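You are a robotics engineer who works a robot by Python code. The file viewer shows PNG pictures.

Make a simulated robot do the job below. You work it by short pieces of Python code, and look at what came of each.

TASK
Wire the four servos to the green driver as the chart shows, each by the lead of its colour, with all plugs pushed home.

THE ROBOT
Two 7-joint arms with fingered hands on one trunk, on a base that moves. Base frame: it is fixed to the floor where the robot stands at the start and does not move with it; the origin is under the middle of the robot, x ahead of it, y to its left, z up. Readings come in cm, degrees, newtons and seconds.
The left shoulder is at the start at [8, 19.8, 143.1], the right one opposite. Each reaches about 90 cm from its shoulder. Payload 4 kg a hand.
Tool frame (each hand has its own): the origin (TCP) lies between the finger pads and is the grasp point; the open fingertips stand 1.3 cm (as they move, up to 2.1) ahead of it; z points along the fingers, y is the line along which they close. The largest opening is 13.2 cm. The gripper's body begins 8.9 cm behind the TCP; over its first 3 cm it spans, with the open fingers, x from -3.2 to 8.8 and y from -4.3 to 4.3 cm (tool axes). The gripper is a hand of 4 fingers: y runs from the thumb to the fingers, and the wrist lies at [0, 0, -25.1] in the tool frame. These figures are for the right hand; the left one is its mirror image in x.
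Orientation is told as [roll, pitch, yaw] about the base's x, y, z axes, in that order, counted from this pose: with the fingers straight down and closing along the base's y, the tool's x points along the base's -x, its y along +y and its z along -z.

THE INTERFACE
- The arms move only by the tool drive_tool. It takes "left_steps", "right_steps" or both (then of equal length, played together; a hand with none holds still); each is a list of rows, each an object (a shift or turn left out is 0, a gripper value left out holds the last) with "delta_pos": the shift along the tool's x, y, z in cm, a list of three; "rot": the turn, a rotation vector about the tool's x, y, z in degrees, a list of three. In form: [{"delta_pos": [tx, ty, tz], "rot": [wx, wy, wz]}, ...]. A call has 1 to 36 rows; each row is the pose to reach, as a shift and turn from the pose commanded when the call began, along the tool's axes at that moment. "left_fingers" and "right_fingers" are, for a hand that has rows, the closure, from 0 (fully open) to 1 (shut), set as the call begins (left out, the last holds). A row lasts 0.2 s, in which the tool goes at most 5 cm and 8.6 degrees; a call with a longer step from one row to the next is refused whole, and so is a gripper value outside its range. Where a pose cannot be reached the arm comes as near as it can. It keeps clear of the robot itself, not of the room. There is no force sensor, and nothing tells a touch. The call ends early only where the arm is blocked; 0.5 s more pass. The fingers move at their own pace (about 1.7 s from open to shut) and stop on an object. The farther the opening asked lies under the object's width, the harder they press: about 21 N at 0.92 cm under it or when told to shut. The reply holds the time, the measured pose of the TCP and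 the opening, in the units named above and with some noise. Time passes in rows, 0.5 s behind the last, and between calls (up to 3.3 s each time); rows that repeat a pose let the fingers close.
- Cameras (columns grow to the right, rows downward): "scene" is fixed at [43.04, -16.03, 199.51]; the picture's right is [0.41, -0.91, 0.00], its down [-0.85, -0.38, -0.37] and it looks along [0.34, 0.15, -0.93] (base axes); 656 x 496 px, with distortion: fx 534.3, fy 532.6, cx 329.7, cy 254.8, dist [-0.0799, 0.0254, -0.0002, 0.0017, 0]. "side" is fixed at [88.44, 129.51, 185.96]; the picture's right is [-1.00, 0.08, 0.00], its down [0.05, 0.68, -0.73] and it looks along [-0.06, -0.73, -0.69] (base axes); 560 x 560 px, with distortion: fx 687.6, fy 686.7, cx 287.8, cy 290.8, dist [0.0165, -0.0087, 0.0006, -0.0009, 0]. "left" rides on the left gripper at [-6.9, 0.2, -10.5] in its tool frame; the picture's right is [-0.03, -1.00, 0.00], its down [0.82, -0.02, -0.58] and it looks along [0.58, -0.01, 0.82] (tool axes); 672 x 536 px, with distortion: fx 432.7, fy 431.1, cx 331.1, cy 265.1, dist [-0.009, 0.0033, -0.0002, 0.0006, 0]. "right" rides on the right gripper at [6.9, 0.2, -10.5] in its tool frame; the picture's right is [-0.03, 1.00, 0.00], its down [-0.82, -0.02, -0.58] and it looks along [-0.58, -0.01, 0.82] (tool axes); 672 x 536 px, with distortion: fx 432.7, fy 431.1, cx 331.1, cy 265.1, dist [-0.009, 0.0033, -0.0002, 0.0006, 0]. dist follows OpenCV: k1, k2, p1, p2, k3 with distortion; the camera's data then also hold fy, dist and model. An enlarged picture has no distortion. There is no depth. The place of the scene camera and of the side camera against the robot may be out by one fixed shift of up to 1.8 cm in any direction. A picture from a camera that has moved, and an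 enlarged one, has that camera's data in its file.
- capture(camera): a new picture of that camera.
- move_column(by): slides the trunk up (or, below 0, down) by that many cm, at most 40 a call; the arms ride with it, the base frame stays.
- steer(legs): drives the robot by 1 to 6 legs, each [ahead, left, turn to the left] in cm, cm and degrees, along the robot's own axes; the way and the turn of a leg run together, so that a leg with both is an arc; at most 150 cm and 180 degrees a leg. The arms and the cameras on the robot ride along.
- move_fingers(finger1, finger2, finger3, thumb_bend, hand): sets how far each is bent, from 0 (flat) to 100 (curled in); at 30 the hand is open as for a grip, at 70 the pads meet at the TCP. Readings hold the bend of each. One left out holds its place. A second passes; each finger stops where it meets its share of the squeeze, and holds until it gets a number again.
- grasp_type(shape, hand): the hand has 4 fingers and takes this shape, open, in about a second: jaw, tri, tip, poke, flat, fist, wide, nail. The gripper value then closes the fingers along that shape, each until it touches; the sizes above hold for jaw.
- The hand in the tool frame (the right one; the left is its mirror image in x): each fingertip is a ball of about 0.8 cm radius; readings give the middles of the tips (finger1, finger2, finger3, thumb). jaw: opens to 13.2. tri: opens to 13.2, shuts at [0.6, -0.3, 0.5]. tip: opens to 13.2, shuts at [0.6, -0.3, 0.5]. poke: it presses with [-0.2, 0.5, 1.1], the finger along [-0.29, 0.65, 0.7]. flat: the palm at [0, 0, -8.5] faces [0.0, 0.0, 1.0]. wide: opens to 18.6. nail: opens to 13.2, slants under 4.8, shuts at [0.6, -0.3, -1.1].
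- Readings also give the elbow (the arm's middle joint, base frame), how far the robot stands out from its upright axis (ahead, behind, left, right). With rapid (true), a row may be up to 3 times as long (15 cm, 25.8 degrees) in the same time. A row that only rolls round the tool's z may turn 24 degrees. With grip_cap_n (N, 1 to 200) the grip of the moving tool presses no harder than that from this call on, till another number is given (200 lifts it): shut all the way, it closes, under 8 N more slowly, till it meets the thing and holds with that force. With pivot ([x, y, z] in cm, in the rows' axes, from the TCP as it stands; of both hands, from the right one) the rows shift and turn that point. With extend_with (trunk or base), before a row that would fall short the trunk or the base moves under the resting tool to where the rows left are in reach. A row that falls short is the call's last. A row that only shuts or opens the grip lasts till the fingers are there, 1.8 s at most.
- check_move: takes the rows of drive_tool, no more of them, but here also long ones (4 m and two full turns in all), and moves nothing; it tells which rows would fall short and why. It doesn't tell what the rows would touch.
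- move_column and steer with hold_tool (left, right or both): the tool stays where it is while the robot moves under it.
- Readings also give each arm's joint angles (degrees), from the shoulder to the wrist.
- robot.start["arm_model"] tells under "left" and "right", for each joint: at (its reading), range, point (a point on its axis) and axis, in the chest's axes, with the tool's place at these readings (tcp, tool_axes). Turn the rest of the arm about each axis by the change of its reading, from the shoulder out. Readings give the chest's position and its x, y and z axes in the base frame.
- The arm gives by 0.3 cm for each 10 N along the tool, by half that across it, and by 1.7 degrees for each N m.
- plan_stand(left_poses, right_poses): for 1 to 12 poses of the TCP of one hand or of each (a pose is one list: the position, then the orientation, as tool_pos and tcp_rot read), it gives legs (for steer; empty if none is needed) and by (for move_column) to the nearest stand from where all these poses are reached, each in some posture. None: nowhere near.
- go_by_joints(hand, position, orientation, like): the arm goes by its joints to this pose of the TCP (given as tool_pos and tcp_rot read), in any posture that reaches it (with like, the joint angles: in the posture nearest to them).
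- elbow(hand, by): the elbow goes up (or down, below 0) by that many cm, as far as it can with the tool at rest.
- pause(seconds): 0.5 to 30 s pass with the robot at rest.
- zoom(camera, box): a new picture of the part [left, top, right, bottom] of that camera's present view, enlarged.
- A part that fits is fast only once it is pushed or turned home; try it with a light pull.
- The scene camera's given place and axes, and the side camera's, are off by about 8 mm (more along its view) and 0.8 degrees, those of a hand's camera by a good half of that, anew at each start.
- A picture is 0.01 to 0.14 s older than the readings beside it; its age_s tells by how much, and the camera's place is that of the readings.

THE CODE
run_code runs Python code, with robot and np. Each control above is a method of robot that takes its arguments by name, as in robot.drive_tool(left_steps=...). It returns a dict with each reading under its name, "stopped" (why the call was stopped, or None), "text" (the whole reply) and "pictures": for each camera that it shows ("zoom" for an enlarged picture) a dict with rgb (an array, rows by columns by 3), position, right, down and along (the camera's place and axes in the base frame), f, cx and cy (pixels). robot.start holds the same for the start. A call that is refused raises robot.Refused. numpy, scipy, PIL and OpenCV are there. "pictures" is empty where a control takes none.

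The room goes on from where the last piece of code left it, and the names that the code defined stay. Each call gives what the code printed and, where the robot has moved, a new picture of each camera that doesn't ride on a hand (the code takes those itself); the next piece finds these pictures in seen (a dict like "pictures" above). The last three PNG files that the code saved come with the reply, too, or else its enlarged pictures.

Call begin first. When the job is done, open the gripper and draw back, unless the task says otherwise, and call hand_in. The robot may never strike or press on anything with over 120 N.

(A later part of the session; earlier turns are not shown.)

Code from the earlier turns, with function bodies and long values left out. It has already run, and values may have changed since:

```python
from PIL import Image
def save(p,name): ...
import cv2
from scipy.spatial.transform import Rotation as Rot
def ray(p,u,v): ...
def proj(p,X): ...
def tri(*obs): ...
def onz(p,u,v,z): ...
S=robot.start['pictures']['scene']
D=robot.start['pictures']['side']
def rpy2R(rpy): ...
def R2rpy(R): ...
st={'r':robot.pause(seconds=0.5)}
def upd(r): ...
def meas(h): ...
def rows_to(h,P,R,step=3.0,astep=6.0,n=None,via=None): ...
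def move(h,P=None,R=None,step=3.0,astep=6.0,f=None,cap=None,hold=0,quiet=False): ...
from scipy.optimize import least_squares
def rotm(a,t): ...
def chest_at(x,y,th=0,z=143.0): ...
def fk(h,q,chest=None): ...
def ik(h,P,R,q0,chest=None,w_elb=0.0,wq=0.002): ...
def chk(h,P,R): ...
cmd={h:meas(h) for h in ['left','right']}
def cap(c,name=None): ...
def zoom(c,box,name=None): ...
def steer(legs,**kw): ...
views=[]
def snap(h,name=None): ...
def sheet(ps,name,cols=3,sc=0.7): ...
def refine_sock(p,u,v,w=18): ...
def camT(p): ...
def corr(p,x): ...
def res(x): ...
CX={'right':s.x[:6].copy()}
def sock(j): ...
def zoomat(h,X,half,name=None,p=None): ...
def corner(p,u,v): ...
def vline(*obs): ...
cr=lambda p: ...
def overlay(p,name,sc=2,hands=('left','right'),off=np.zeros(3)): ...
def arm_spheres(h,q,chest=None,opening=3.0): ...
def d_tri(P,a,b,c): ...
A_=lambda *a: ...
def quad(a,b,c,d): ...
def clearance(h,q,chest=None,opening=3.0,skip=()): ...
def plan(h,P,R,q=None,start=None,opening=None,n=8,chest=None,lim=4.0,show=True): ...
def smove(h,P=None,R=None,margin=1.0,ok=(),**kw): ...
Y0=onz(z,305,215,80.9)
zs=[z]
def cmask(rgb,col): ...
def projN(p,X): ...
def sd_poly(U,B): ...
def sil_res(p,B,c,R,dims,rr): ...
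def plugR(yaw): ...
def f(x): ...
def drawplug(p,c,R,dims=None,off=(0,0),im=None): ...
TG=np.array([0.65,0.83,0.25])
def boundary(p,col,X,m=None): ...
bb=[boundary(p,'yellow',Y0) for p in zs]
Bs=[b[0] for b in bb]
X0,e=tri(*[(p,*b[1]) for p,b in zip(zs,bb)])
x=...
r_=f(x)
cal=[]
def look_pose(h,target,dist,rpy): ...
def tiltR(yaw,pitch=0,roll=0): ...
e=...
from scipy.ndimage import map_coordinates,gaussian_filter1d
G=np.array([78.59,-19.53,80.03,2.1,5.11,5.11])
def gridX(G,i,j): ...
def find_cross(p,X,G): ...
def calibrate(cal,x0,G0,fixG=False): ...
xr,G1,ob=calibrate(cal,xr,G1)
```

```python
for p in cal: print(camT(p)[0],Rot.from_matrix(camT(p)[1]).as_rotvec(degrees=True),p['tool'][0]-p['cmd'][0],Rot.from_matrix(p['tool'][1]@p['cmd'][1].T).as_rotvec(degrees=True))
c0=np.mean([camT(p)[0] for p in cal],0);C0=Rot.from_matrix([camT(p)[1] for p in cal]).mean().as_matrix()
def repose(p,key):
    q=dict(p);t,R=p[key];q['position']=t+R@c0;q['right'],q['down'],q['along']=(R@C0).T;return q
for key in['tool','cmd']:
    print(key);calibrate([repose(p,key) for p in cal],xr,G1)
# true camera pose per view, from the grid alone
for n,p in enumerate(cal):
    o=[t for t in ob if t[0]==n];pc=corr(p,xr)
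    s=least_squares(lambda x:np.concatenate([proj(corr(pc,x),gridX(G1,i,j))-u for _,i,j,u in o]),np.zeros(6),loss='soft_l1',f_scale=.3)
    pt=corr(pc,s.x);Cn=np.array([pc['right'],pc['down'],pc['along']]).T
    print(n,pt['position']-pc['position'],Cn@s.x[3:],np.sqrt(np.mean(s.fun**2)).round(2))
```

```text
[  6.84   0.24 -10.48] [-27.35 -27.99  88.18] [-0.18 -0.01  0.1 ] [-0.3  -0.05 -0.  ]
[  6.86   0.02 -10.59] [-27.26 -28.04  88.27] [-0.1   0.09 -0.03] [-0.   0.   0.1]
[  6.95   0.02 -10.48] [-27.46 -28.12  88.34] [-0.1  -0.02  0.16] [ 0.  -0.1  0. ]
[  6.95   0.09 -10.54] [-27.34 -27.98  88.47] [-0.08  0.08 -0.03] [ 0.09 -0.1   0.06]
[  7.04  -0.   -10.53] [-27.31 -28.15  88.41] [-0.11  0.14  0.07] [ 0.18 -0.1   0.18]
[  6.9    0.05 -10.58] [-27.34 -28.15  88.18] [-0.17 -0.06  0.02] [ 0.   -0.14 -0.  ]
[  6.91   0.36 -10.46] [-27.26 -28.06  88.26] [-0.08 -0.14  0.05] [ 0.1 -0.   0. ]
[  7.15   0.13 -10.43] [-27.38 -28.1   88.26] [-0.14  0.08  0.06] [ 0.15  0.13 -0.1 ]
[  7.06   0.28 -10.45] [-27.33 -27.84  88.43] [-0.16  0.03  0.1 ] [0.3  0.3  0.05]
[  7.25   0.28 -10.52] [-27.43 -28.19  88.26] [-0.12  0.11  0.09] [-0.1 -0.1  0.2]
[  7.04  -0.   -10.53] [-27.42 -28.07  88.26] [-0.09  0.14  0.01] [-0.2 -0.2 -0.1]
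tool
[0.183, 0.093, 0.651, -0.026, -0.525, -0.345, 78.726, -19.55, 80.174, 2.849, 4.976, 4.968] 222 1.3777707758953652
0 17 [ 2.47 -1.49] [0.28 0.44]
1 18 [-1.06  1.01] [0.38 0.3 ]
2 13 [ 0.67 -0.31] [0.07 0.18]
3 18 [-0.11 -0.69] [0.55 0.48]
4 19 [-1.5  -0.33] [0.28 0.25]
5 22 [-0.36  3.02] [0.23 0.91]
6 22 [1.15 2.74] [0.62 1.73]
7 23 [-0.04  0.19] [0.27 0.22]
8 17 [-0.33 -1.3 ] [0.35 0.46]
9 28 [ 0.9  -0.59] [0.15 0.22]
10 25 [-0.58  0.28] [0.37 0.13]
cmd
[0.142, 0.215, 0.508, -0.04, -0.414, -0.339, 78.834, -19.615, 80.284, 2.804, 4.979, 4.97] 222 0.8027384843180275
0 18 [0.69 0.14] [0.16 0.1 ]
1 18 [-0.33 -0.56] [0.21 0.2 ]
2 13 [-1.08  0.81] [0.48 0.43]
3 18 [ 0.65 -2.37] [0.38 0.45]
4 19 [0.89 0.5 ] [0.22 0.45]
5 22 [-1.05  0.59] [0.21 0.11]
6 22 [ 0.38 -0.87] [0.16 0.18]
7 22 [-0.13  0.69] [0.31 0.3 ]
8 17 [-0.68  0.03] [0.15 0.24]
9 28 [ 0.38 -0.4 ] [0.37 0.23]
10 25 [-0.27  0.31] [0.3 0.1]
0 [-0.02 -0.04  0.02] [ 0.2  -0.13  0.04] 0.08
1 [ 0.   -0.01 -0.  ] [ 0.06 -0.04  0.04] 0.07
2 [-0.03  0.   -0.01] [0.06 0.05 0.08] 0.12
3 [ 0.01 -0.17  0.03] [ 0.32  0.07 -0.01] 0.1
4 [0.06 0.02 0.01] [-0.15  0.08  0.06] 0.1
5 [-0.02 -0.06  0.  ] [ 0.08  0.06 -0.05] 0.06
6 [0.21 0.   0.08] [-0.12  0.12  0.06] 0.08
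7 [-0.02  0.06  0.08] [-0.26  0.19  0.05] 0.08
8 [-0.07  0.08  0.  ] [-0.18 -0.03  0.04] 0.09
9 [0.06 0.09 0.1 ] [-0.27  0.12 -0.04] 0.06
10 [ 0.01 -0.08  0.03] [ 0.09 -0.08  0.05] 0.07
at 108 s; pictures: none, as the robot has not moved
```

```python
import io,contextlib
with contextlib.redirect_stdout(io.StringIO()):
    xr2,G2,_=calibrate([repose(p,'cmd') for p in cal]+[repose(p,'cmd') for p in views[:0]],xr,G1)
HE={'right':(c0+C0@xr2[:3],C0@Rot.from_rotvec(xr2[3:],degrees=True).as_matrix())}
print(HE,G2)
def setpose(p,h,pose=None):
    if h not in HE: return p
    t,R=cmd[h] if pose is None else pose;c,C=HE[h];q=dict(p);q['raw']=(p['position'],p['right'],p['down'],p['along'])
    q['position']=t+R@c;q['right'],q['down'],q['along']=(R@C).T;q['cmd']=(t,R);q['hand']=h;return q
def snap(h,name=None):
    p=robot.capture(camera=h)['pictures'][h];p['cmd']=cmd[h];p['tool']=meas(h)
    if name: save(p,name)
    return setpose(p,h)
CAMI={}
def zoomat(h,X,half,name=None):
    if h in('left','right'):
        if h not in CAMI: CAMI[h]={k:v for k,v in robot.capture(camera=h)['pictures'][h].items()}
        p=setpose(CAMI[h],h) if h in HE else snap(h)
    else: p={'scene':S,'side':D}[h]
    u,v=proj(p,X);H,W=p['rgb'].shape[:2];hv=half*H/W
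    u=np.clip(u,half,W-half);v=np.clip(v,hv,H-hv)
    z=zoom(h,[u-half,v-hv,u+half,v+hv],name)
    return setpose(z,h)
poses=[(A_(61,-33,87),rpy2R([0,0,0])),(A_(63,-30,86),rpy2R([0,0,-60])),(A_(64,-31,87),rpy2R([0,0,-130]))]
zs=[setpose(p,'right',ps) for p,ps in zip(zs,poses)]
X0,e=tri(*[(p,*b[1]) for p,b in zip(zs,bb)]);print(X0,e)
def f(x):
    return np.concatenate([sil_res(p,B-x[5+2*i:7+2*i],X0,plugR(x[0]),x[1:4],x[4]) for i,(p,B) in enumerate(zip(zs,Bs))])
x=np.r_[184,2.15,1.2,0.9,0.08,np.concatenate([b[1]-proj(p,X0) for p,b in zip(zs,bb)])]
for sc in(5,2,1): x=least_squares(f,x,loss='cauchy',f_scale=sc).x
print(x.round(3).tolist());r_=f(x);print(np.median(np.abs(r_)))
PD=x[1:4].copy();RR=x[4];xy_=x.copy()
sheet([drawplug(p,X0,plugR(x[0]),off=x[5+2*i:7+2*i]) for i,p in enumerate(zs)],'a.png',2,1)
```

```text
{'right': (array([  6.52,   0.26, -10.22]), array([[-0.02, -0.82, -0.58],
       [ 1.  , -0.02, -0.02],
       [ 0.01, -0.58,  0.82]]))} [ 78.83 -19.62  80.28   2.8    4.98   4.97]
[ 61.73 -33.88  80.82] [0.03 0.07 0.05]
[185.938, 2.201, 1.287, 0.938, 0.112, 4.197, 15.277, -5.362, -8.912, 1.799, 6.522]
0.4363691646051384
at 108 s; pictures: a.png
```

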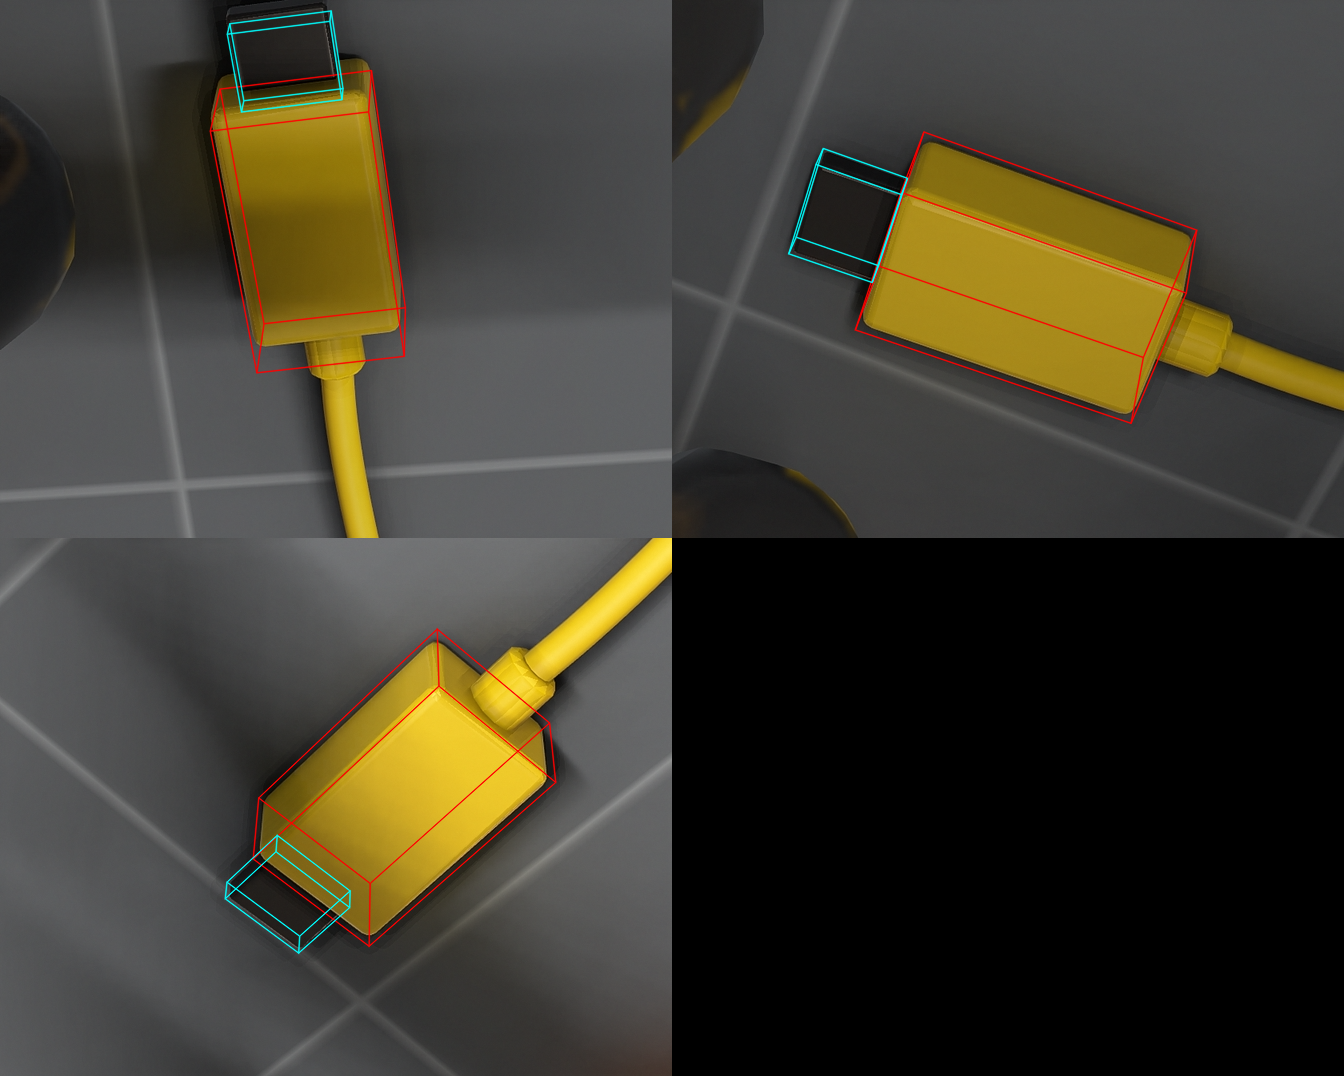

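```python
GP={'right':A_(-1.8,0,0.5),'left':A_(1.8,0,0.5)}   # pair far from the camera
def gpose(h,G_,R,gp=None): return np.array(G_,float)-R@(GP[h] if gp is None else gp)
def drawtips(p,h,im=None):
    im=p['rgb'].copy() if im is None else im;t,R=p['cmd']
    for f_ in st['r'][h+'_fingertips']:
        X=t+R@np.array(f_);u=proj(p,X);d=(X-p['position'])@p['along']
        cv2.circle(im,tuple((u*16).astype(int).tolist()),int(0.8*p['f']/d*16),(255,0,255),1,cv2.LINE_AA,4)
    return im
ZT=80.25
Rp=tiltR(5.9,45);ax=plugR(185.9)[:,0];Gy=A_(X0[0],X0[1],ZT+0.8)-0.3*ax
smove('right',[64,-26,92],tiltR(5.9,15),f=0.8,hold=3)
smove('right',gpose('right',Gy+[0,0,5],Rp),Rp)
smove('right',gpose('right',Gy+[0,0,1.3],Rp),Rp,hold=3,step=1.5,ok=('table',))
v=snap('right');Image.fromarray(drawtips(v,'right')).save('a.png')
z=zoomat('right',Gy,80);Image.fromarray(drawplug(z,X0,plugR(185.9),im=drawtips(z,'right'))).save('b.png');print(st['r']['right_fingertips'])
```

```text
right [ 63.86 -26.05  92.12] [0.3, 14.7, 6.3] err [-0.14 -0.05  0.12] 0.53 open 3.14 q [8.5, -16.6, 47.2, 69.7, 112.5, 152.2, 10.4]
right [ 60.93 -33.9   87.74] [-0.2, 44.8, 5.9] err [-0.18  0.05  0.06] 0.28 open 2.62 q [15.0, 14.6, 35.1, 21.6, 102.8, 149.1, 7.2]
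   near {'rwall': (2.7, 'finger')}
right [ 61.06 -34.05  83.88] [-0.1, 44.8, 6.0] err [-0.05 -0.1  -0.1 ] 0.27 open 2.62 q [15.0, 24.9, 15.5, 25.6, 111.7, 138.4, 17.0]
   near {'rwall': (2.7, 'finger'), 'table': (1.5, 'finger')}
[[1.83, 2.12, 0.64], [-1.77, 2.15, 0.58], [-1.85, -2.12, 0.5], [1.82, -2.08, 0.5]]
at 114 s; pictures: scene, side, a.png, b.png
```

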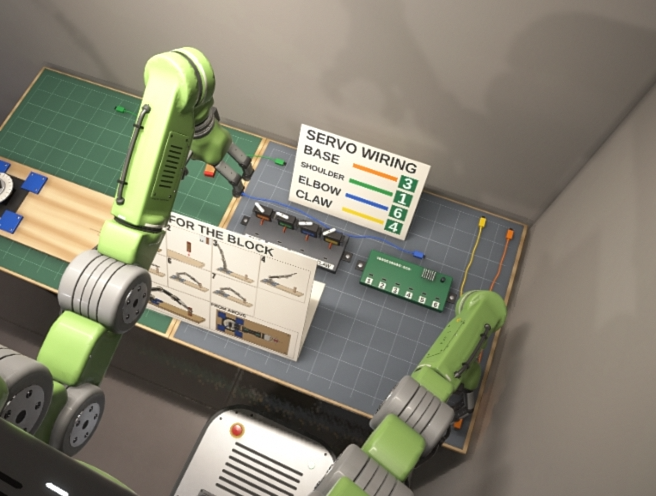

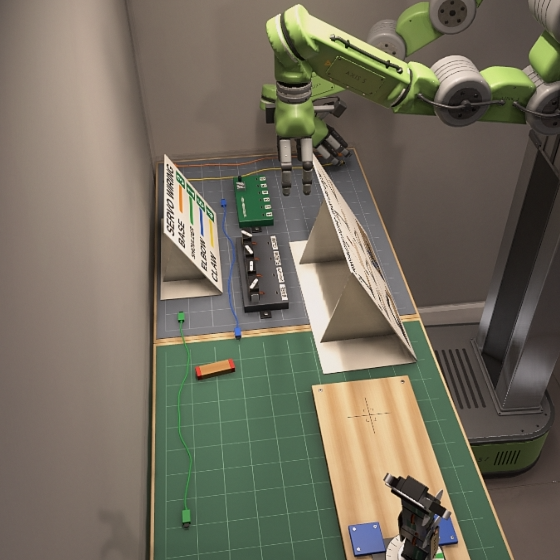

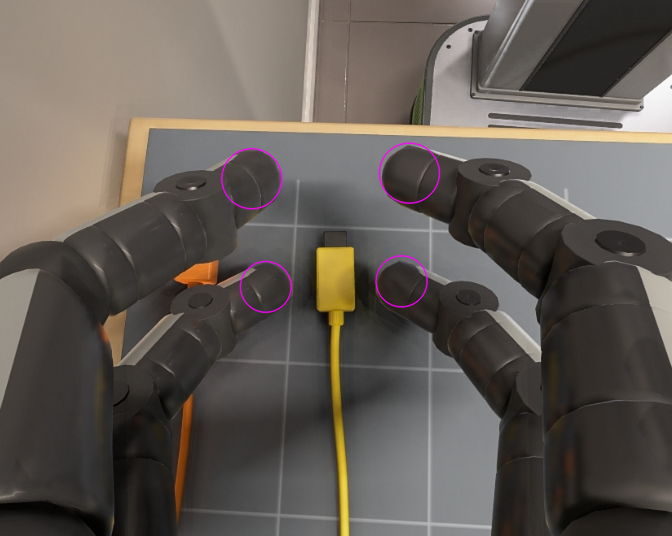

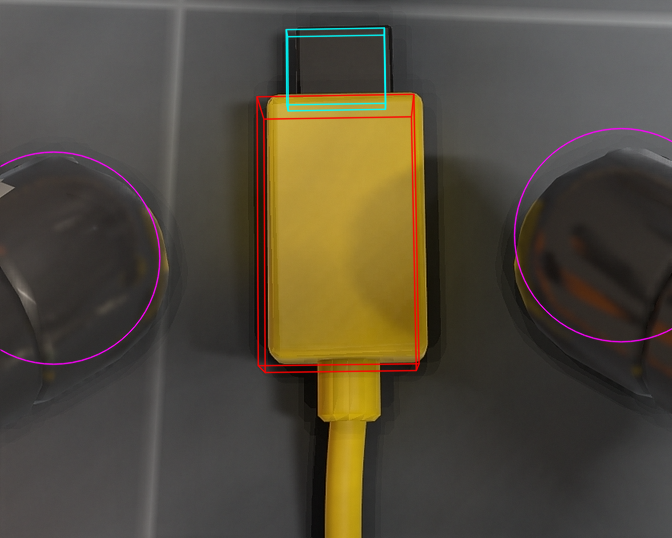

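```python
def campose_grid(p,G0):
    o=[]
    for i in range(-4,7):
        for j in range(-5,10):
            X=gridX(G0,i,j)
            u=find_cross(p,X,G0)
            if u is not None:o.append((X,u))
    if len(o)<4: return None,len(o)
    s=least_squares(lambda x:np.concatenate([proj(corr(p,np.r_[x,0,0,0]),X)-u for X,u in o]),np.zeros(3),loss='soft_l1',f_scale=.3)
    return corr(p,np.r_[s.x,0,0,0])['position']-p['position'],len(o)
for dz in[0.6,0.3,0.1,-0.1,-0.3]:
    move('right',gpose('right',Gy+[0,0.05,dz],Rp),Rp,hold=4,step=0.5)
    v=snap('right');print(dz,campose_grid(v,G2),st['r']['right_fingertips'][1:3])
z=zoomat('right',Gy,80);Image.fromarray(drawplug(z,X0,plugR(185.9),im=drawtips(z,'right'))).save('b.png')
```

```text
right [ 61.02 -34.01  83.25] [-0.1, 44.8, 6.0] err [-0.09 -0.11 -0.03] 0.27 open 2.62 q [14.9, 27.3, 11.7, 25.6, 113.6, 135.9, 19.3]
0.6 (None, 1) [[-1.77, 2.15, 0.58], [-1.85, -2.12, 0.5]]
right [ 61.06 -33.87  82.8 ] [-0.1, 44.8, 5.9] err [-0.05  0.03 -0.18] 0.22 open 2.62 q [14.9, 28.5, 9.9, 25.4, 114.6, 134.6, 20.4]
0.3 (None, 1) [[-1.77, 2.15, 0.58], [-1.85, -2.12, 0.5]]
right [ 61.09 -33.93  82.82] [-0.1, 44.8, 6.0] err [-0.02 -0.03  0.04] 0.27 open 2.58 q [14.9, 29.2, 9.0, 25.3, 115.1, 134.0, 20.9]
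0.1 (None, 1) [[-1.77, 2.15, 0.58], [-1.85, -2.12, 0.5]]
right [ 61.13 -33.93  82.83] [0.1, 44.8, 6.1] err [ 0.02 -0.03  0.25] 0.25 open 2.53 q [14.9, 30.2, 7.9, 25.0, 115.6, 133.3, 21.3]
-0.1 (None, 1) [[-1.77, 2.15, 0.58], [-1.85, -2.12, 0.5]]
right [ 61.1  -33.92  82.78] [0.0, 44.8, 6.1] err [-0.01 -0.02  0.4 ] 0.28 open 2.64 q [14.9, 31.2, 6.8, 24.7, 116.1, 132.6, 22.0]
-0.3 (None, 1) [[-1.77, 2.15, 0.58], [-1.85, -2.12, 0.5]]
at 120 s; pictures: scene, side, b.png
```

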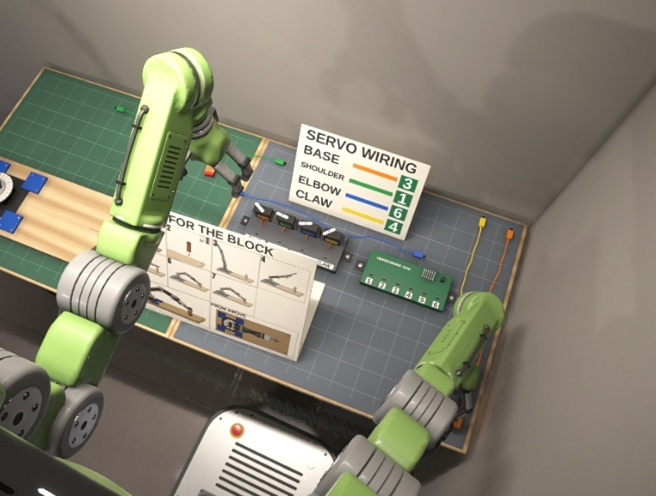

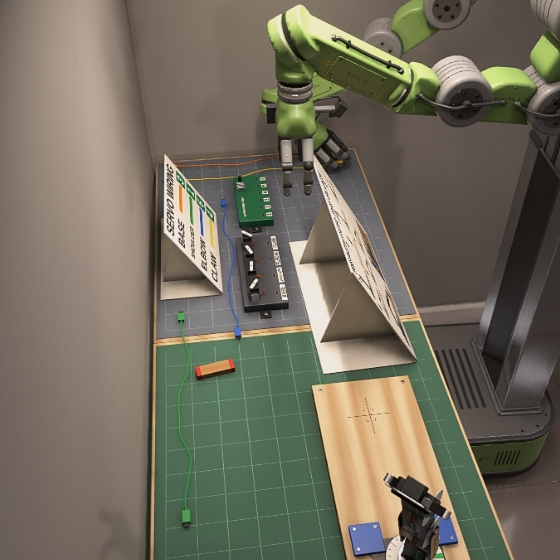

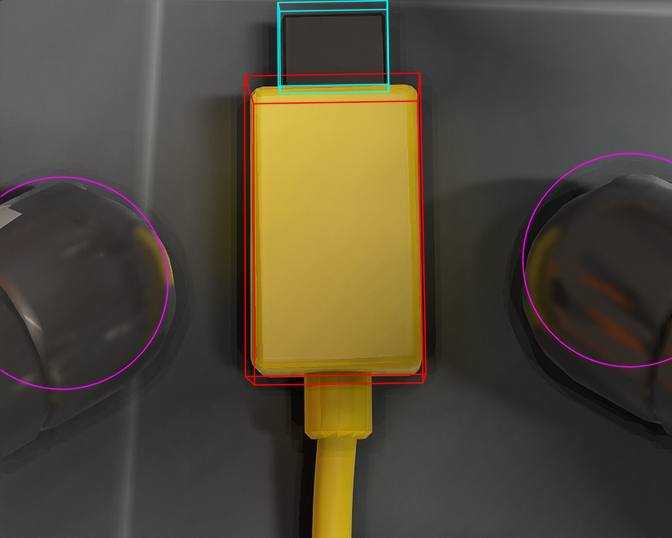

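```python
ZT=80.37
Gy[2]=ZT+0.8
move('right',gpose('right',Gy+[0,0.05,0.0],Rp),Rp,hold=2,step=0.5)
move('right',f=1.0,cap=8,hold=10);print(st['r']['right_fingertips'],st['r']['right_bend'])
z=zoomat('right',Gy,80,'a.png')
move('right',cmd['right'][0]+[0,0,4],step=0.8,hold=3);print(st['r']['right_fingertips'],st['r']['right_bend'])
z=zoomat('right',Gy+[0,0,4],80,'b.png');v=snap('right','c.png')
```

```text
right [ 61.1  -33.97  82.87] [-0.2, 44.8, 5.9] err [-0.01 -0.07  0.07] 0.28 open 2.56 q [14.9, 28.9, 9.3, 25.5, 114.9, 134.2, 20.7]
right [ 61.04 -33.9   82.87] [0.0, 44.8, 6.0] err [-0.07 -0.    0.07] 0.22 open 0.21 q [14.9, 28.9, 9.3, 25.4, 114.9, 134.2, 20.6]
[[1.78, 0.55, 0.52], [-1.73, 1.4, 0.63], [-1.86, -0.94, 0.51], [1.79, -0.65, 0.35]] [71.0, 66.0, 69.0, 70.0]
right [ 61.   -33.76  86.92] [-0.2, 44.8, 6.0] err [-0.11  0.14  0.12] 0.34 open 0.21 q [14.8, 16.4, 30.4, 24.0, 103.8, 148.1, 8.3]
[[1.78, 0.55, 0.52], [-1.73, 1.4, 0.63], [-1.86, -0.94, 0.51], [1.79, -0.65, 0.35]] [71.0, 66.0, 69.0, 70.0]
at 125 s; pictures: scene, side, a.png, b.png, c.png
```

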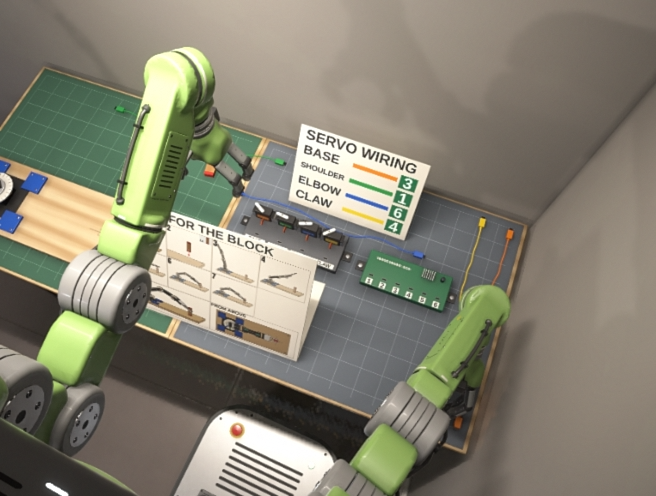

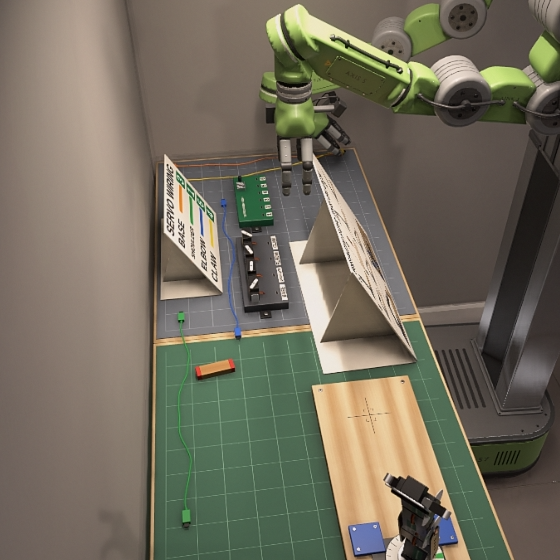

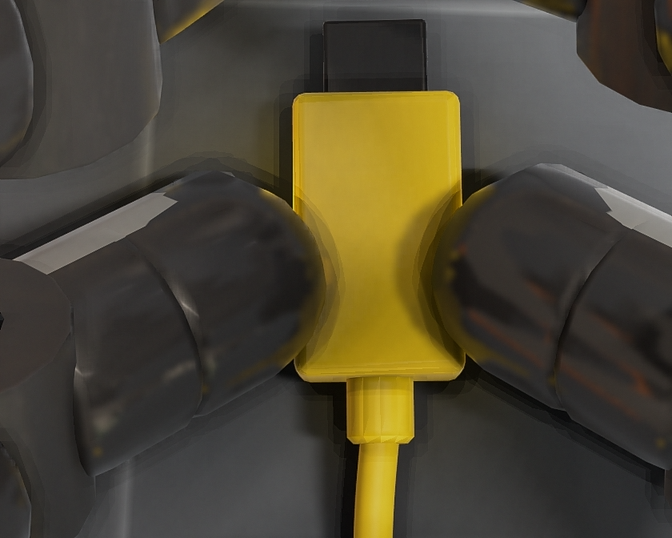

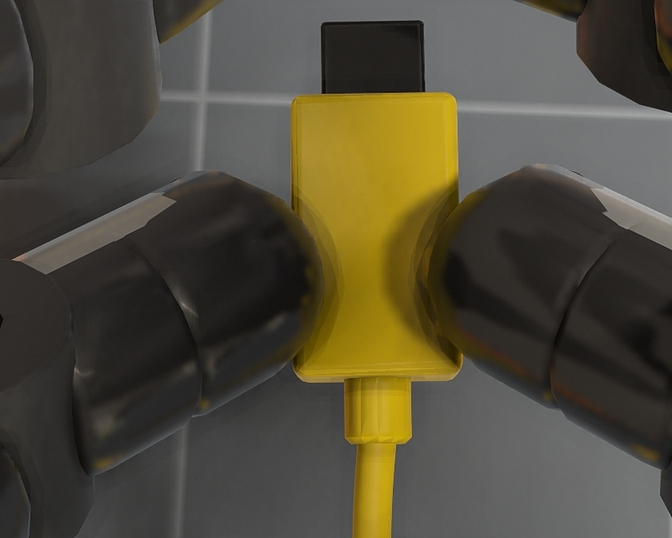

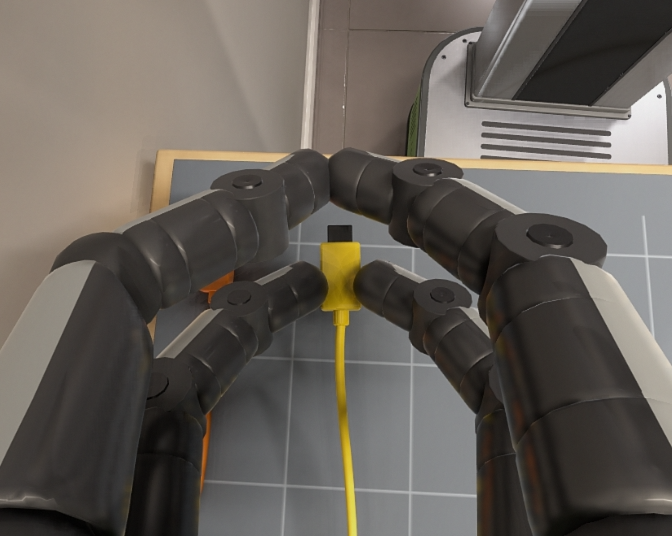

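```python
def totool(p):
    t,R=p['cmd'];q=dict(p);q['position']=R.T@(p['position']-t)
    for k in('right','down','along'): q[k]=R.T@p[k]
    return q
def onplane(p,u,v,n,d):
    o,r_=ray(p,u,v);n=np.array(n,float);return o+r_*(d-o@n)/(r_@n)
vt=totool(v)
for uv,xx in[((240,295),-0.9),((437,293),-0.9),((246,180),2.7),((426,168),2.7),((550,235),2.75)]: print(onplane(vt,*uv,[1,0,0],xx))
def inhandR(ang,h='right'):  # ang: 0 = tongue toward the second pair, 90 = along the fingers
    sx=1 if h=='right' else -1;a=A_(sx*np.cos(np.radians(ang)),0,np.sin(np.radians(ang)));w=A_(0,1,0)
    return np.c_[a,w,np.cross(a,w)]
def fit_plug(obs,c,R,col,tips=None,prior=None,dims=None,verbose=True):
    Bs=[]
    for p in obs:
        B,_=boundary(p,col,c)
        if tips is not None:
            for X in tips:
                u=proj(p,X);rad=0.98*p['f']/((X-p['position'])@p['along']);B=B[np.linalg.norm(B-u,axis=1)>rad]
        Bs.append(B)
    dims=PD if dims is None else dims
    def un(x): return c+x[:3],R@Rot.from_rotvec(x[3:],degrees=True).as_matrix()
    w=np.array([1,1,1,.1,.1,.1])*0.5 if prior is None else np.array(prior,float)
    def f(x):
        cc,Rr=un(x);return np.concatenate([sil_res(p,B,cc,Rr,dims,RR) for p,B in zip(obs,Bs)]+[x*w])
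    x=np.zeros(6)
    for sc in(20,6,2,0.8): s=least_squares(f,x,loss='cauchy',f_scale=sc,x_scale=[.1,.1,.1,3,3,3]);x=s.x
    if verbose: print('fit med res %.2f n %d'%(np.median(np.abs(s.fun[:-6])),len(s.fun)-6))
    return (*un(x),Bs)
def desc(c,R):
    a=R[:,0];print('centre',c,'ang %.1f'%np.degrees(np.arctan2(a[2],abs(a[0]) if a[2]<0.5 else a[0])),'side %.1f'%np.degrees(np.arcsin(a[1])),'w',R[:,1].round(3),'tip',c+a*(PD[0]/2+TG[0]))
zt=totool(z);tips=[np.array(t) for t in st['r']['right_fingertips']]
Rh=inhandR(45);ch=GP['right']+0.3*Rh[:,0]+0.35*Rh[:,2]+[0,0.2,0];print(Rh)
ch,Rh,Bs=fit_plug([zt],ch,Rh,'yellow',tips);desc(ch,Rh)
im=drawplug(zt,ch,Rh)
for b in Bs[0]: cv2.circle(im,tuple(b.astype(int).tolist()),1,(0,255,0),-1)
Image.fromarray(im).save('a.png')
```

```text
[-0.9  -2.5  -1.08]
[-0.9   2.85 -1.11]
[ 2.7  -1.74 -1.59]
[ 2.7   2.18 -1.14]
[ 2.75  3.7  -4.13]
[[ 0.71  0.   -0.71]
 [ 0.    1.    0.  ]
 [ 0.71  0.    0.71]]
fit med res 0.37 n 134
centre [-2.02  0.24  1.18] ang 43.9 side -0.2 w [-0.03  1.    0.04] tip [-0.75  0.23  2.39]
at 125 s; pictures: a.png
```

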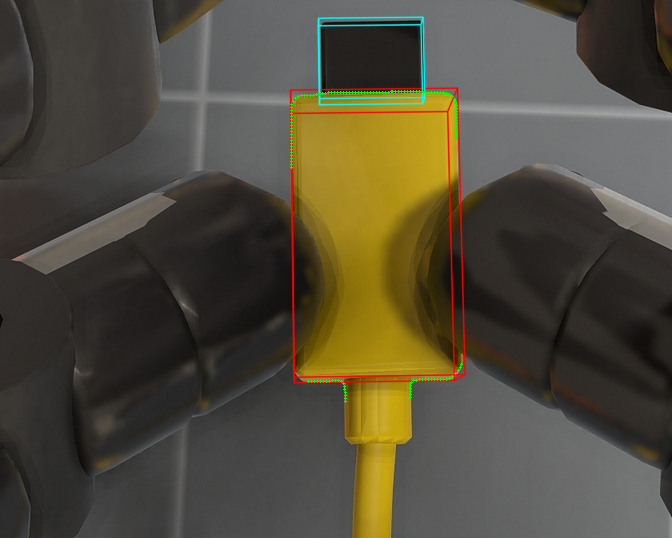

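```python
Rv=tiltR(5.9,0)
smove('right',gpose('right',[63,-33.5,88],Rv),Rv)
calL=[]
smove('left',[78,-2,114],tiltR(180),f=0.0)
smove('left',[73,-13,110],tiltR(180))
for yaw,pit,rol,dist,tg in [(180,0,0,26,(78,-14)),(180,-20,0,22,(72,-14)),(180,15,0,24,(76,-14)),(135,0,0,23,(75,-20)),(90,0,0,22,(72,-22)),(45,0,0,24,(67,-19)),(0,10,0,22,(66,-14)),(180,0,0,22,(75,-14)),(225,0,0,22,(74,-9))]:
    R=tiltR(yaw,pit,rol);P,R=look_pose('left',[*tg,80.3],dist,R2rpy(R))
    try:
        if Rot.from_matrix(cmd['left'][1].T@R).magnitude()>2.5: smove('left',P,tiltR(90),quiet=True)
        smove('left',P,R,hold=2,margin=1.5)
    except RuntimeError as e:
        print(yaw,pit,rol,e);continue
    upd(robot.pause(seconds=1.0));calL.append(snap('left'))
sheet(calL,'a.png',4,0.5)
```

```text
right [ 61.13 -33.54  88.61] [-0.1, -0.2, 5.8] err [-0.08  0.15  0.11] 0.25 open 0.2 q [26.4, -28.0, 44.5, 81.0, 139.2, 120.1, 16.8]
   near {'rwall': (2.9, 'finger')}
left [ 77.99  -2.21 114.11] [0.1, -0.1, 180.0] err [-0.01 -0.21  0.11] 0.14 open 13.19 q [-25.8, 12.4, 76.5, 25.1, 117.2, 151.1, 53.1]
left [ 72.93 -12.96 109.99] [0.0, -0.1, 180.0] err [-0.07  0.04 -0.01] 0.1 open 13.19 q [-39.3, 15.9, 62.8, 32.7, 122.0, 145.3, 71.4]
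left [ 69.75 -13.88  91.27] [0.0, -0.1, 180.0] err [-0.07 -0.08  0.15] 0.1 open 13.19 q [-42.3, 14.3, 33.4, 45.2, 142.5, 113.7, 94.9]
left [ 69.09 -13.88  89.37] [-0.2, -19.9, 180.1] err [ 0.02 -0.08 -0.02] 0.22 open 13.19 q [-37.0, 41.9, 12.2, 22.3, 154.6, 112.9, 88.8]
left [ 66.86 -13.86  87.45] [-0.2, 15.2, 179.9] err [ 0.02 -0.06  0.1 ] 0.28 open 13.19 q [-50.9, -0.7, 36.4, 55.1, 138.2, 97.6, 112.1]
left [ 70.71 -15.21  88.8 ] [-0.1, 0.1, 134.8] err [0.12 0.09 0.14] 0.24 open 13.19 q [-42.8, 19.3, 32.5, 34.1, 147.7, 103.4, 55.4]
left [ 72.12 -16.17  87.87] [0.0, 0.1, 89.9] err [-0.08 -0.03  0.03] 0.14 open 13.19 q [-42.4, 26.5, 28.3, 26.2, 150.6, 96.8, 13.0]
left [ 72.04 -14.28  89.58] [0.1, 0.0, 45.2] err [-0.07 -0.1   0.1 ] 0.22 open 13.19 q [-40.9, 19.1, 40.7, 23.2, 149.3, 99.8, -34.6]
left [ 73.13 -14.22  86.68] [0.1, 9.8, -0.1] err [ 0.05 -0.02 -0.03] 0.25 open 13.19 q [-37.3, 44.4, 14.8, 11.8, 157.8, 94.2, -82.6]
left [ 69.09 -13.96  87.9 ] [-0.1, 0.1, -179.8] err [-0.05 -0.16  0.06] 0.25 open 13.19 q [-42.9, 17.3, 23.2, 51.4, 143.3, 112.1, 96.7]
left [ 69.77 -13.    87.91] [0.2, 0.0, -135.0] err [0.06 0.   0.07] 0.2 open 13.19 q [-41.7, 18.1, 19.6, 55.2, 142.9, 113.0, 139.7]
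at 165 s; pictures: scene, side, a.png
```

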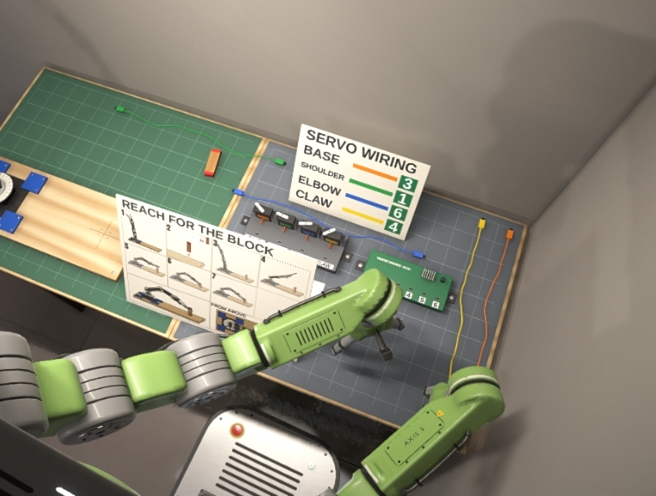

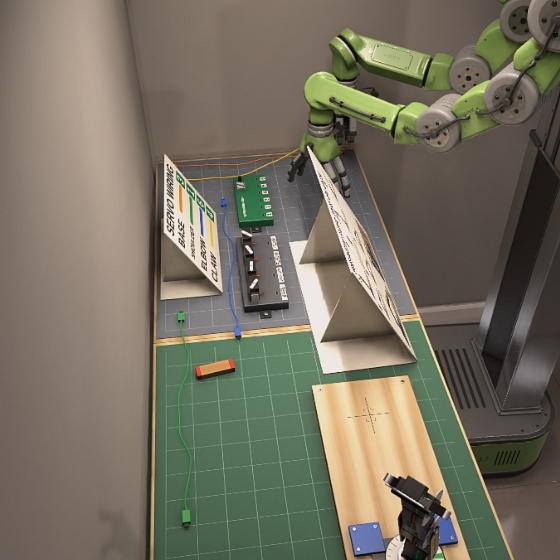

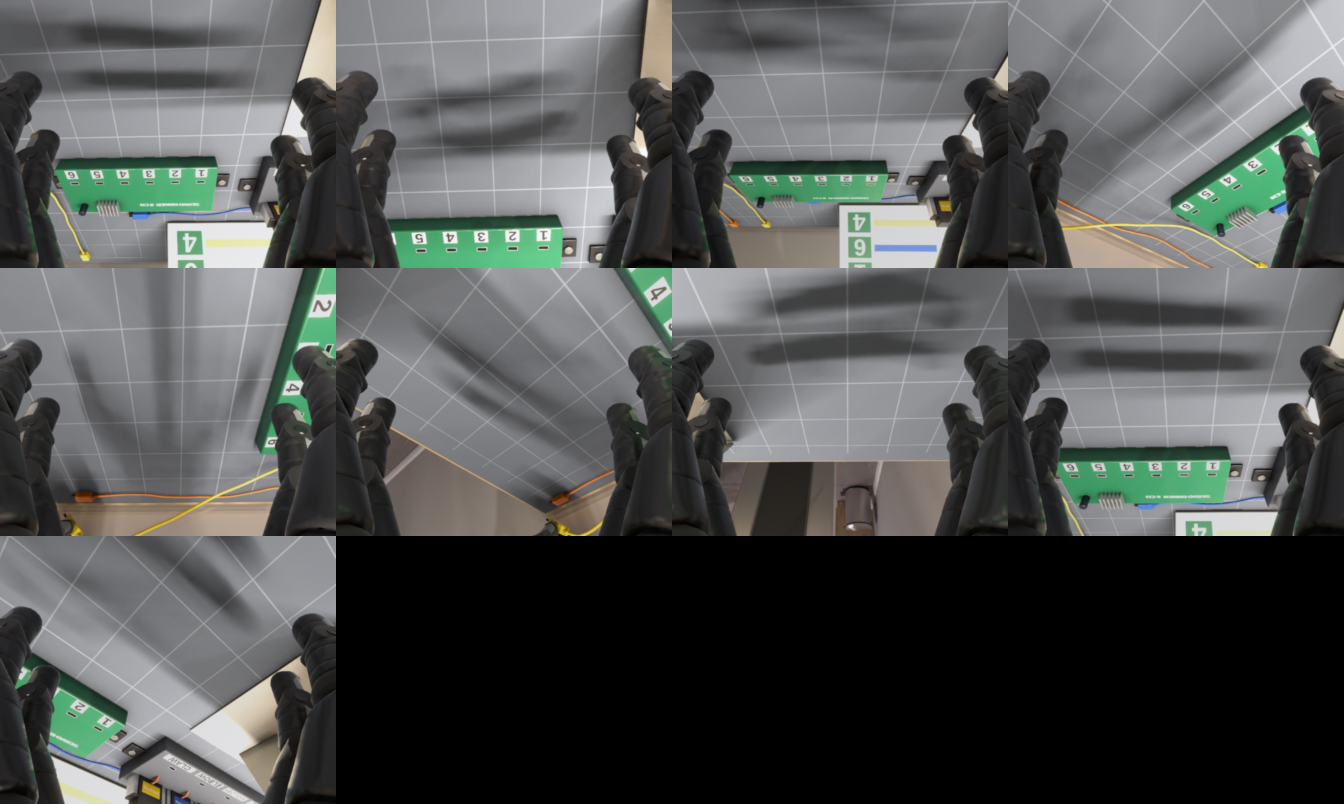

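```python
c0L=np.mean([camT(p)[0] for p in calL],0);C0L=Rot.from_matrix([camT(p)[1] for p in calL]).mean().as_matrix()
def reposeL(p):
    q=dict(p);t,R=p['cmd'];q['position']=t+R@c0L;q['right'],q['down'],q['along']=(R@C0L).T;return q
with contextlib.redirect_stdout(io.StringIO()):
    xl,GL,_=calibrate([reposeL(p) for p in calL],np.zeros(6),G2)
xl,GL,_=calibrate([reposeL(p) for p in calL],xl,GL)
HE['left']=(c0L+C0L@xl[:3],C0L@Rot.from_rotvec(xl[3:],degrees=True).as_matrix());print(HE['left'],G2)
smove('left',[71,-16,90],tiltR(150))
R=tiltR(75,25);P,R=look_pose('left',[63,-33.5,87.5],23,R2rpy(R));print(P);plan('left',P,R)
R=tiltR(75,-25);P,R=look_pose('left',[63,-33.5,87.5],23,R2rpy(R));print(P);plan('left',P,R)
```

```text
[0.028, 0.062, 0.578, 0.045, -0.395, -0.079, 78.724, -19.5, 80.284, 3.027, 5.01, 5.003] 140 1.2461501519503742
0 15 [ 0.46 -1.87] [0.59 0.34]
1 18 [-0.26 -0.16] [0.2  0.24]
2 14 [1.93 0.32] [0.64 0.21]
3 16 [0.77 0.32] [0.67 0.29]
4 20 [-0.24 -0.  ] [0.2  0.21]
5 18 [-0.04  1.6 ] [0.4  1.14]
6 14 [-0.33 -3.34] [1.57 0.54]
7 14 [-0.61  0.14] [0.48 0.35]
8 11 [-0.61  0.41] [0.32 0.18]
(array([ -6.54,   0.17, -10.08]), array([[-0.02,  0.82,  0.58],
       [-1.  , -0.02, -0.01],
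       [ 0.01, -0.58,  0.82]])) [ 78.83 -19.62  80.28   2.8    4.98   4.97]
left [ 70.93 -16.11  90.1 ] [-0.1, 0.0, 149.9] err [-0.07 -0.11  0.1 ] 0.14 open 13.19 q [-43.3, 23.7, 23.0, 44.5, 143.9, 110.9, 67.4]
[ 65.62 -24.5   92.36]
plan left ikerr 1.52 [-45.  33. -12.  80. 163. 108.  -2.] {}
[ 63.79 -31.33  97.8 ]
plan left ikerr 3.80 [-65.  72. -12.  19. 130. 109.  16.] {'rwall': (1.0, 'wrist', np.float64(1.0))}
at 168 s; pictures: scene, side
```

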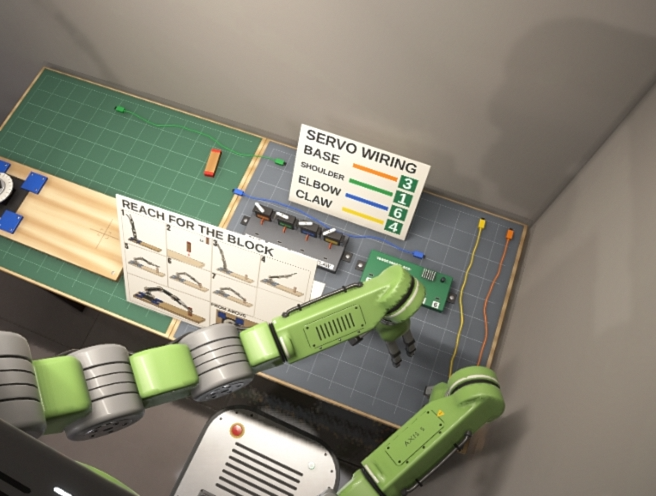

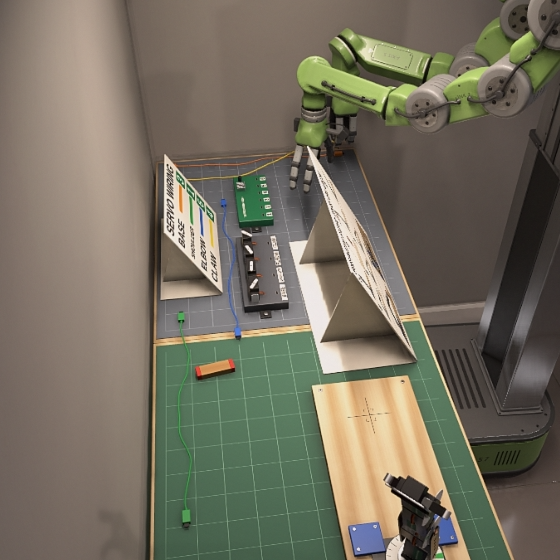

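```python
smove('left',[68,-18,88],tiltR(80,15),hold=3,margin=1.5)
Gw=cmd['right'][0]+cmd['right'][1]@GP['right']
vl=snap('left','a.png');zl=zoomat('left',Gw+[-.5,0,-.5],70,'b.png');zr=zoomat('right',Gw,80,'c.png')
```

```text
left [ 67.96 -18.13  88.15] [-0.2, 15.0, 80.0] err [-0.04 -0.13  0.15] 0.2 open 13.19 q [-41.0, 12.5, 26.9, 51.7, 162.0, 100.0, -0.3]
at 171 s; pictures: scene, side, a.png, b.png, c.png
```

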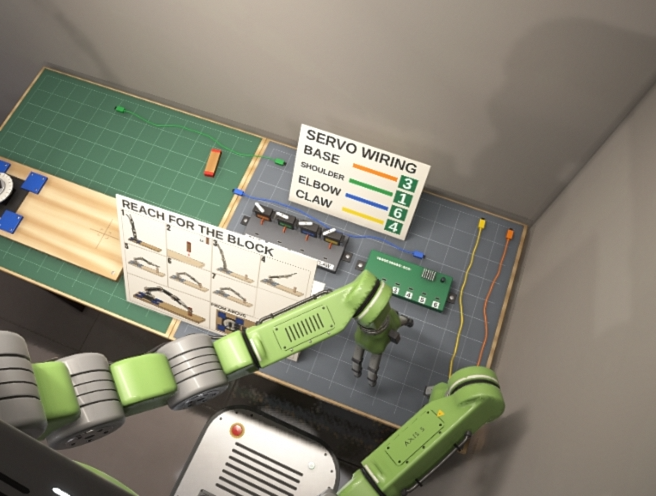

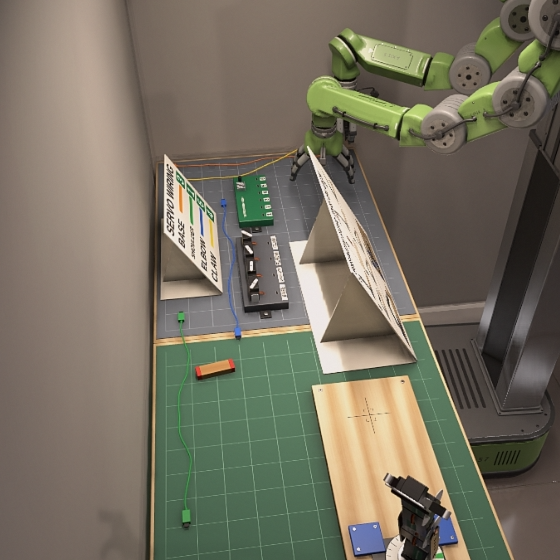

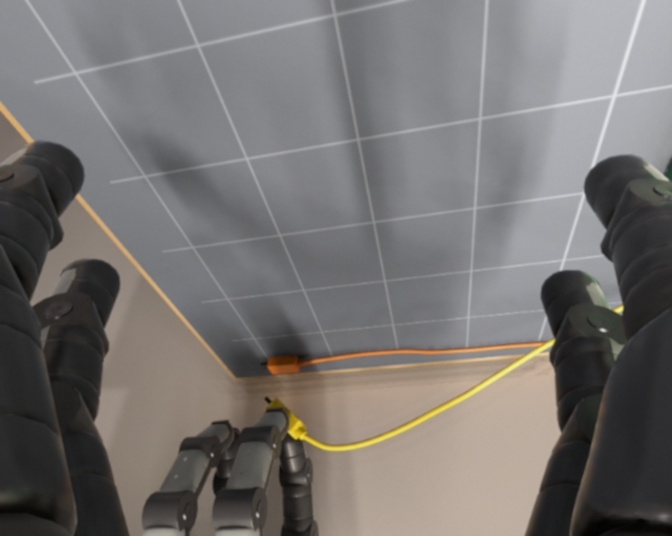

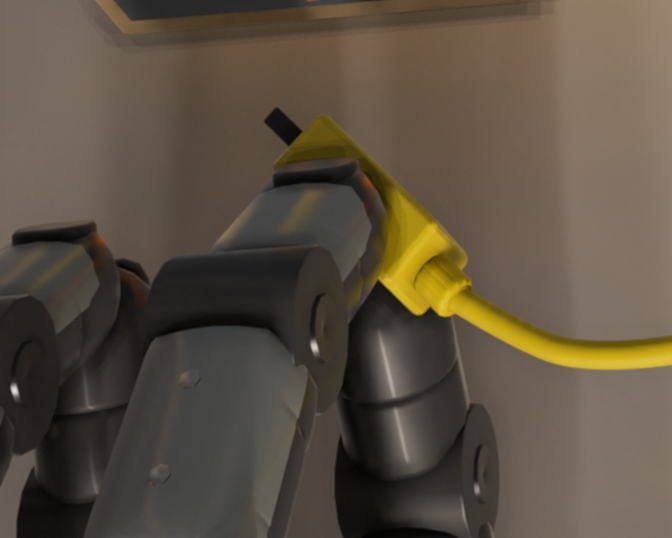

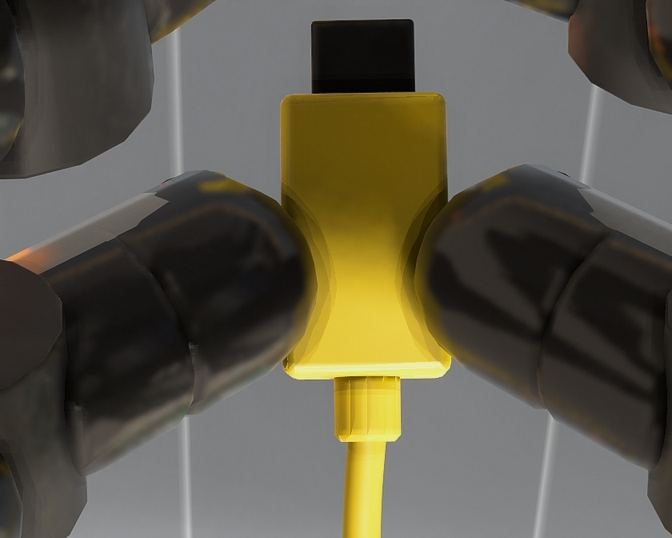

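```python
smove('left',[70,-14,100],tiltR(90,0),margin=1.5)
smove('left',[72,-12,114],tiltR(90,0),margin=1.5)
smove('left',[74,36,114],tiltR(90,0),margin=1.5)
Rv=tiltR(2.8,0)
smove('right',gpose('right',[70,-25,92],Rv),Rv)
old={h:(cmd[h][0].copy(),cmd[h][1].copy()) for h in cmd};b0=st['r']['robot x, y, heading']
steer([[6,0,0]])
def avg_cmd(h,n=1):
    pass
smove('right',gpose('right',[84,-17,89],Rv),Rv,hold=3)
v=snap('right','a.png');zr=zoomat('right',cmd['right'][0]+cmd['right'][1]@GP['right'],80,'c.png');print(st['r']['right_fingertips'])
```

```text
left [ 69.86 -14.19 100.03] [-0.1, 0.1, 90.1] err [-0.14 -0.19  0.03] 0.17 open 13.19 q [-42.4, 11.6, 45.7, 48.8, 130.2, 134.2, -7.3]
left [ 72.   -12.07 114.07] [-0.1, 0.1, 90.1] err [ 0.   -0.07  0.07] 0.17 open 13.19 q [-39.1, 13.0, 76.1, 24.8, 118.1, 150.1, -22.7]
Traceback (most recent call last):
  File "code34", line 3, in <module>
    smove('left',[74,36,114],tiltR(90,0),margin=1.5)
    ~~~~~^^^^^^^^^^^^^^^^^^^^^^^^^^^^^^^^^^^^^^^^^^^
  File "code19", line 57, in smove
    if bad or em>0.5: raise RuntimeError(f'unsafe {bad} ikerr {em:.2f} q {q.round(0)}')
                      ^^^^^^^^^^^^^^^^^^^^^^^^^^^^^^^^^^^^^^^^^^^^^^^^^^^^^^^^^^^^^^^^^
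RuntimeError: unsafe {} ikerr 0.93 q [ 22.  -6.  90.  33. 109. 160. -92.]
at 174 s; pictures: scene, side
```

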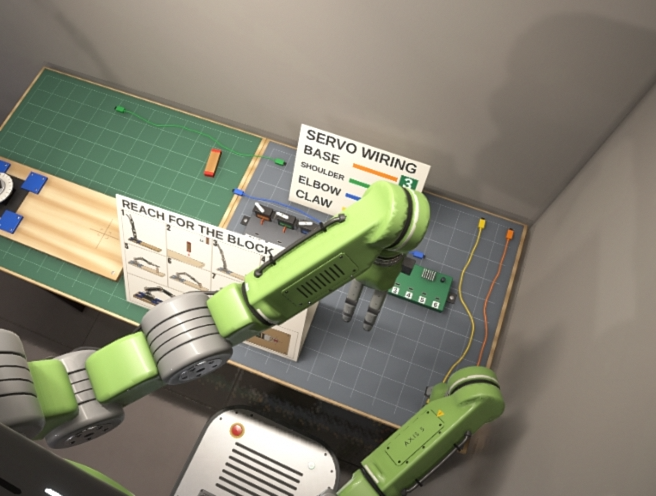

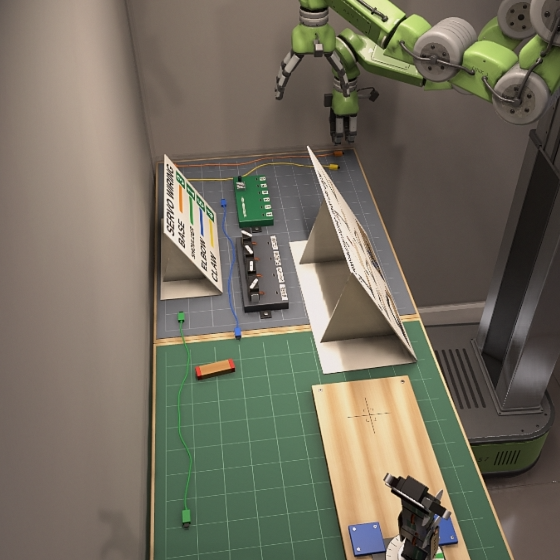

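```python
print(st['r']['right_fingertips'],st['r']['right_bend'],st['r']['right_opening'])
v=snap('right','a.png')
smove('left',[79,10,114],tiltR(90,0),margin=1.5)
smove('left',[76,38,114],tiltR(90,0),margin=1.5)
```

```text
[[1.85, 0.53, 0.43], [-1.83, 0.67, 0.29], [-1.84, -0.39, 0.24], [1.79, -0.65, 0.35]] [71.0, 71.0, 72.0, 70.0] 0.12
left [ 79.1    9.83 114.02] [-0.1, 0.0, 90.1] err [ 0.1  -0.17  0.02] 0.14 open 13.19 q [-11.9, 2.5, 90.2, 20.6, 119.2, 148.9, -48.9]
left [ 75.93  37.93 114.11] [-0.1, 0.1, 90.1] err [-0.07 -0.07  0.11] 0.17 open 13.19 q [23.1, 1.6, 91.4, 20.9, 117.8, 150.7, -85.4]
at 180 s; pictures: scene, side, a.png
```

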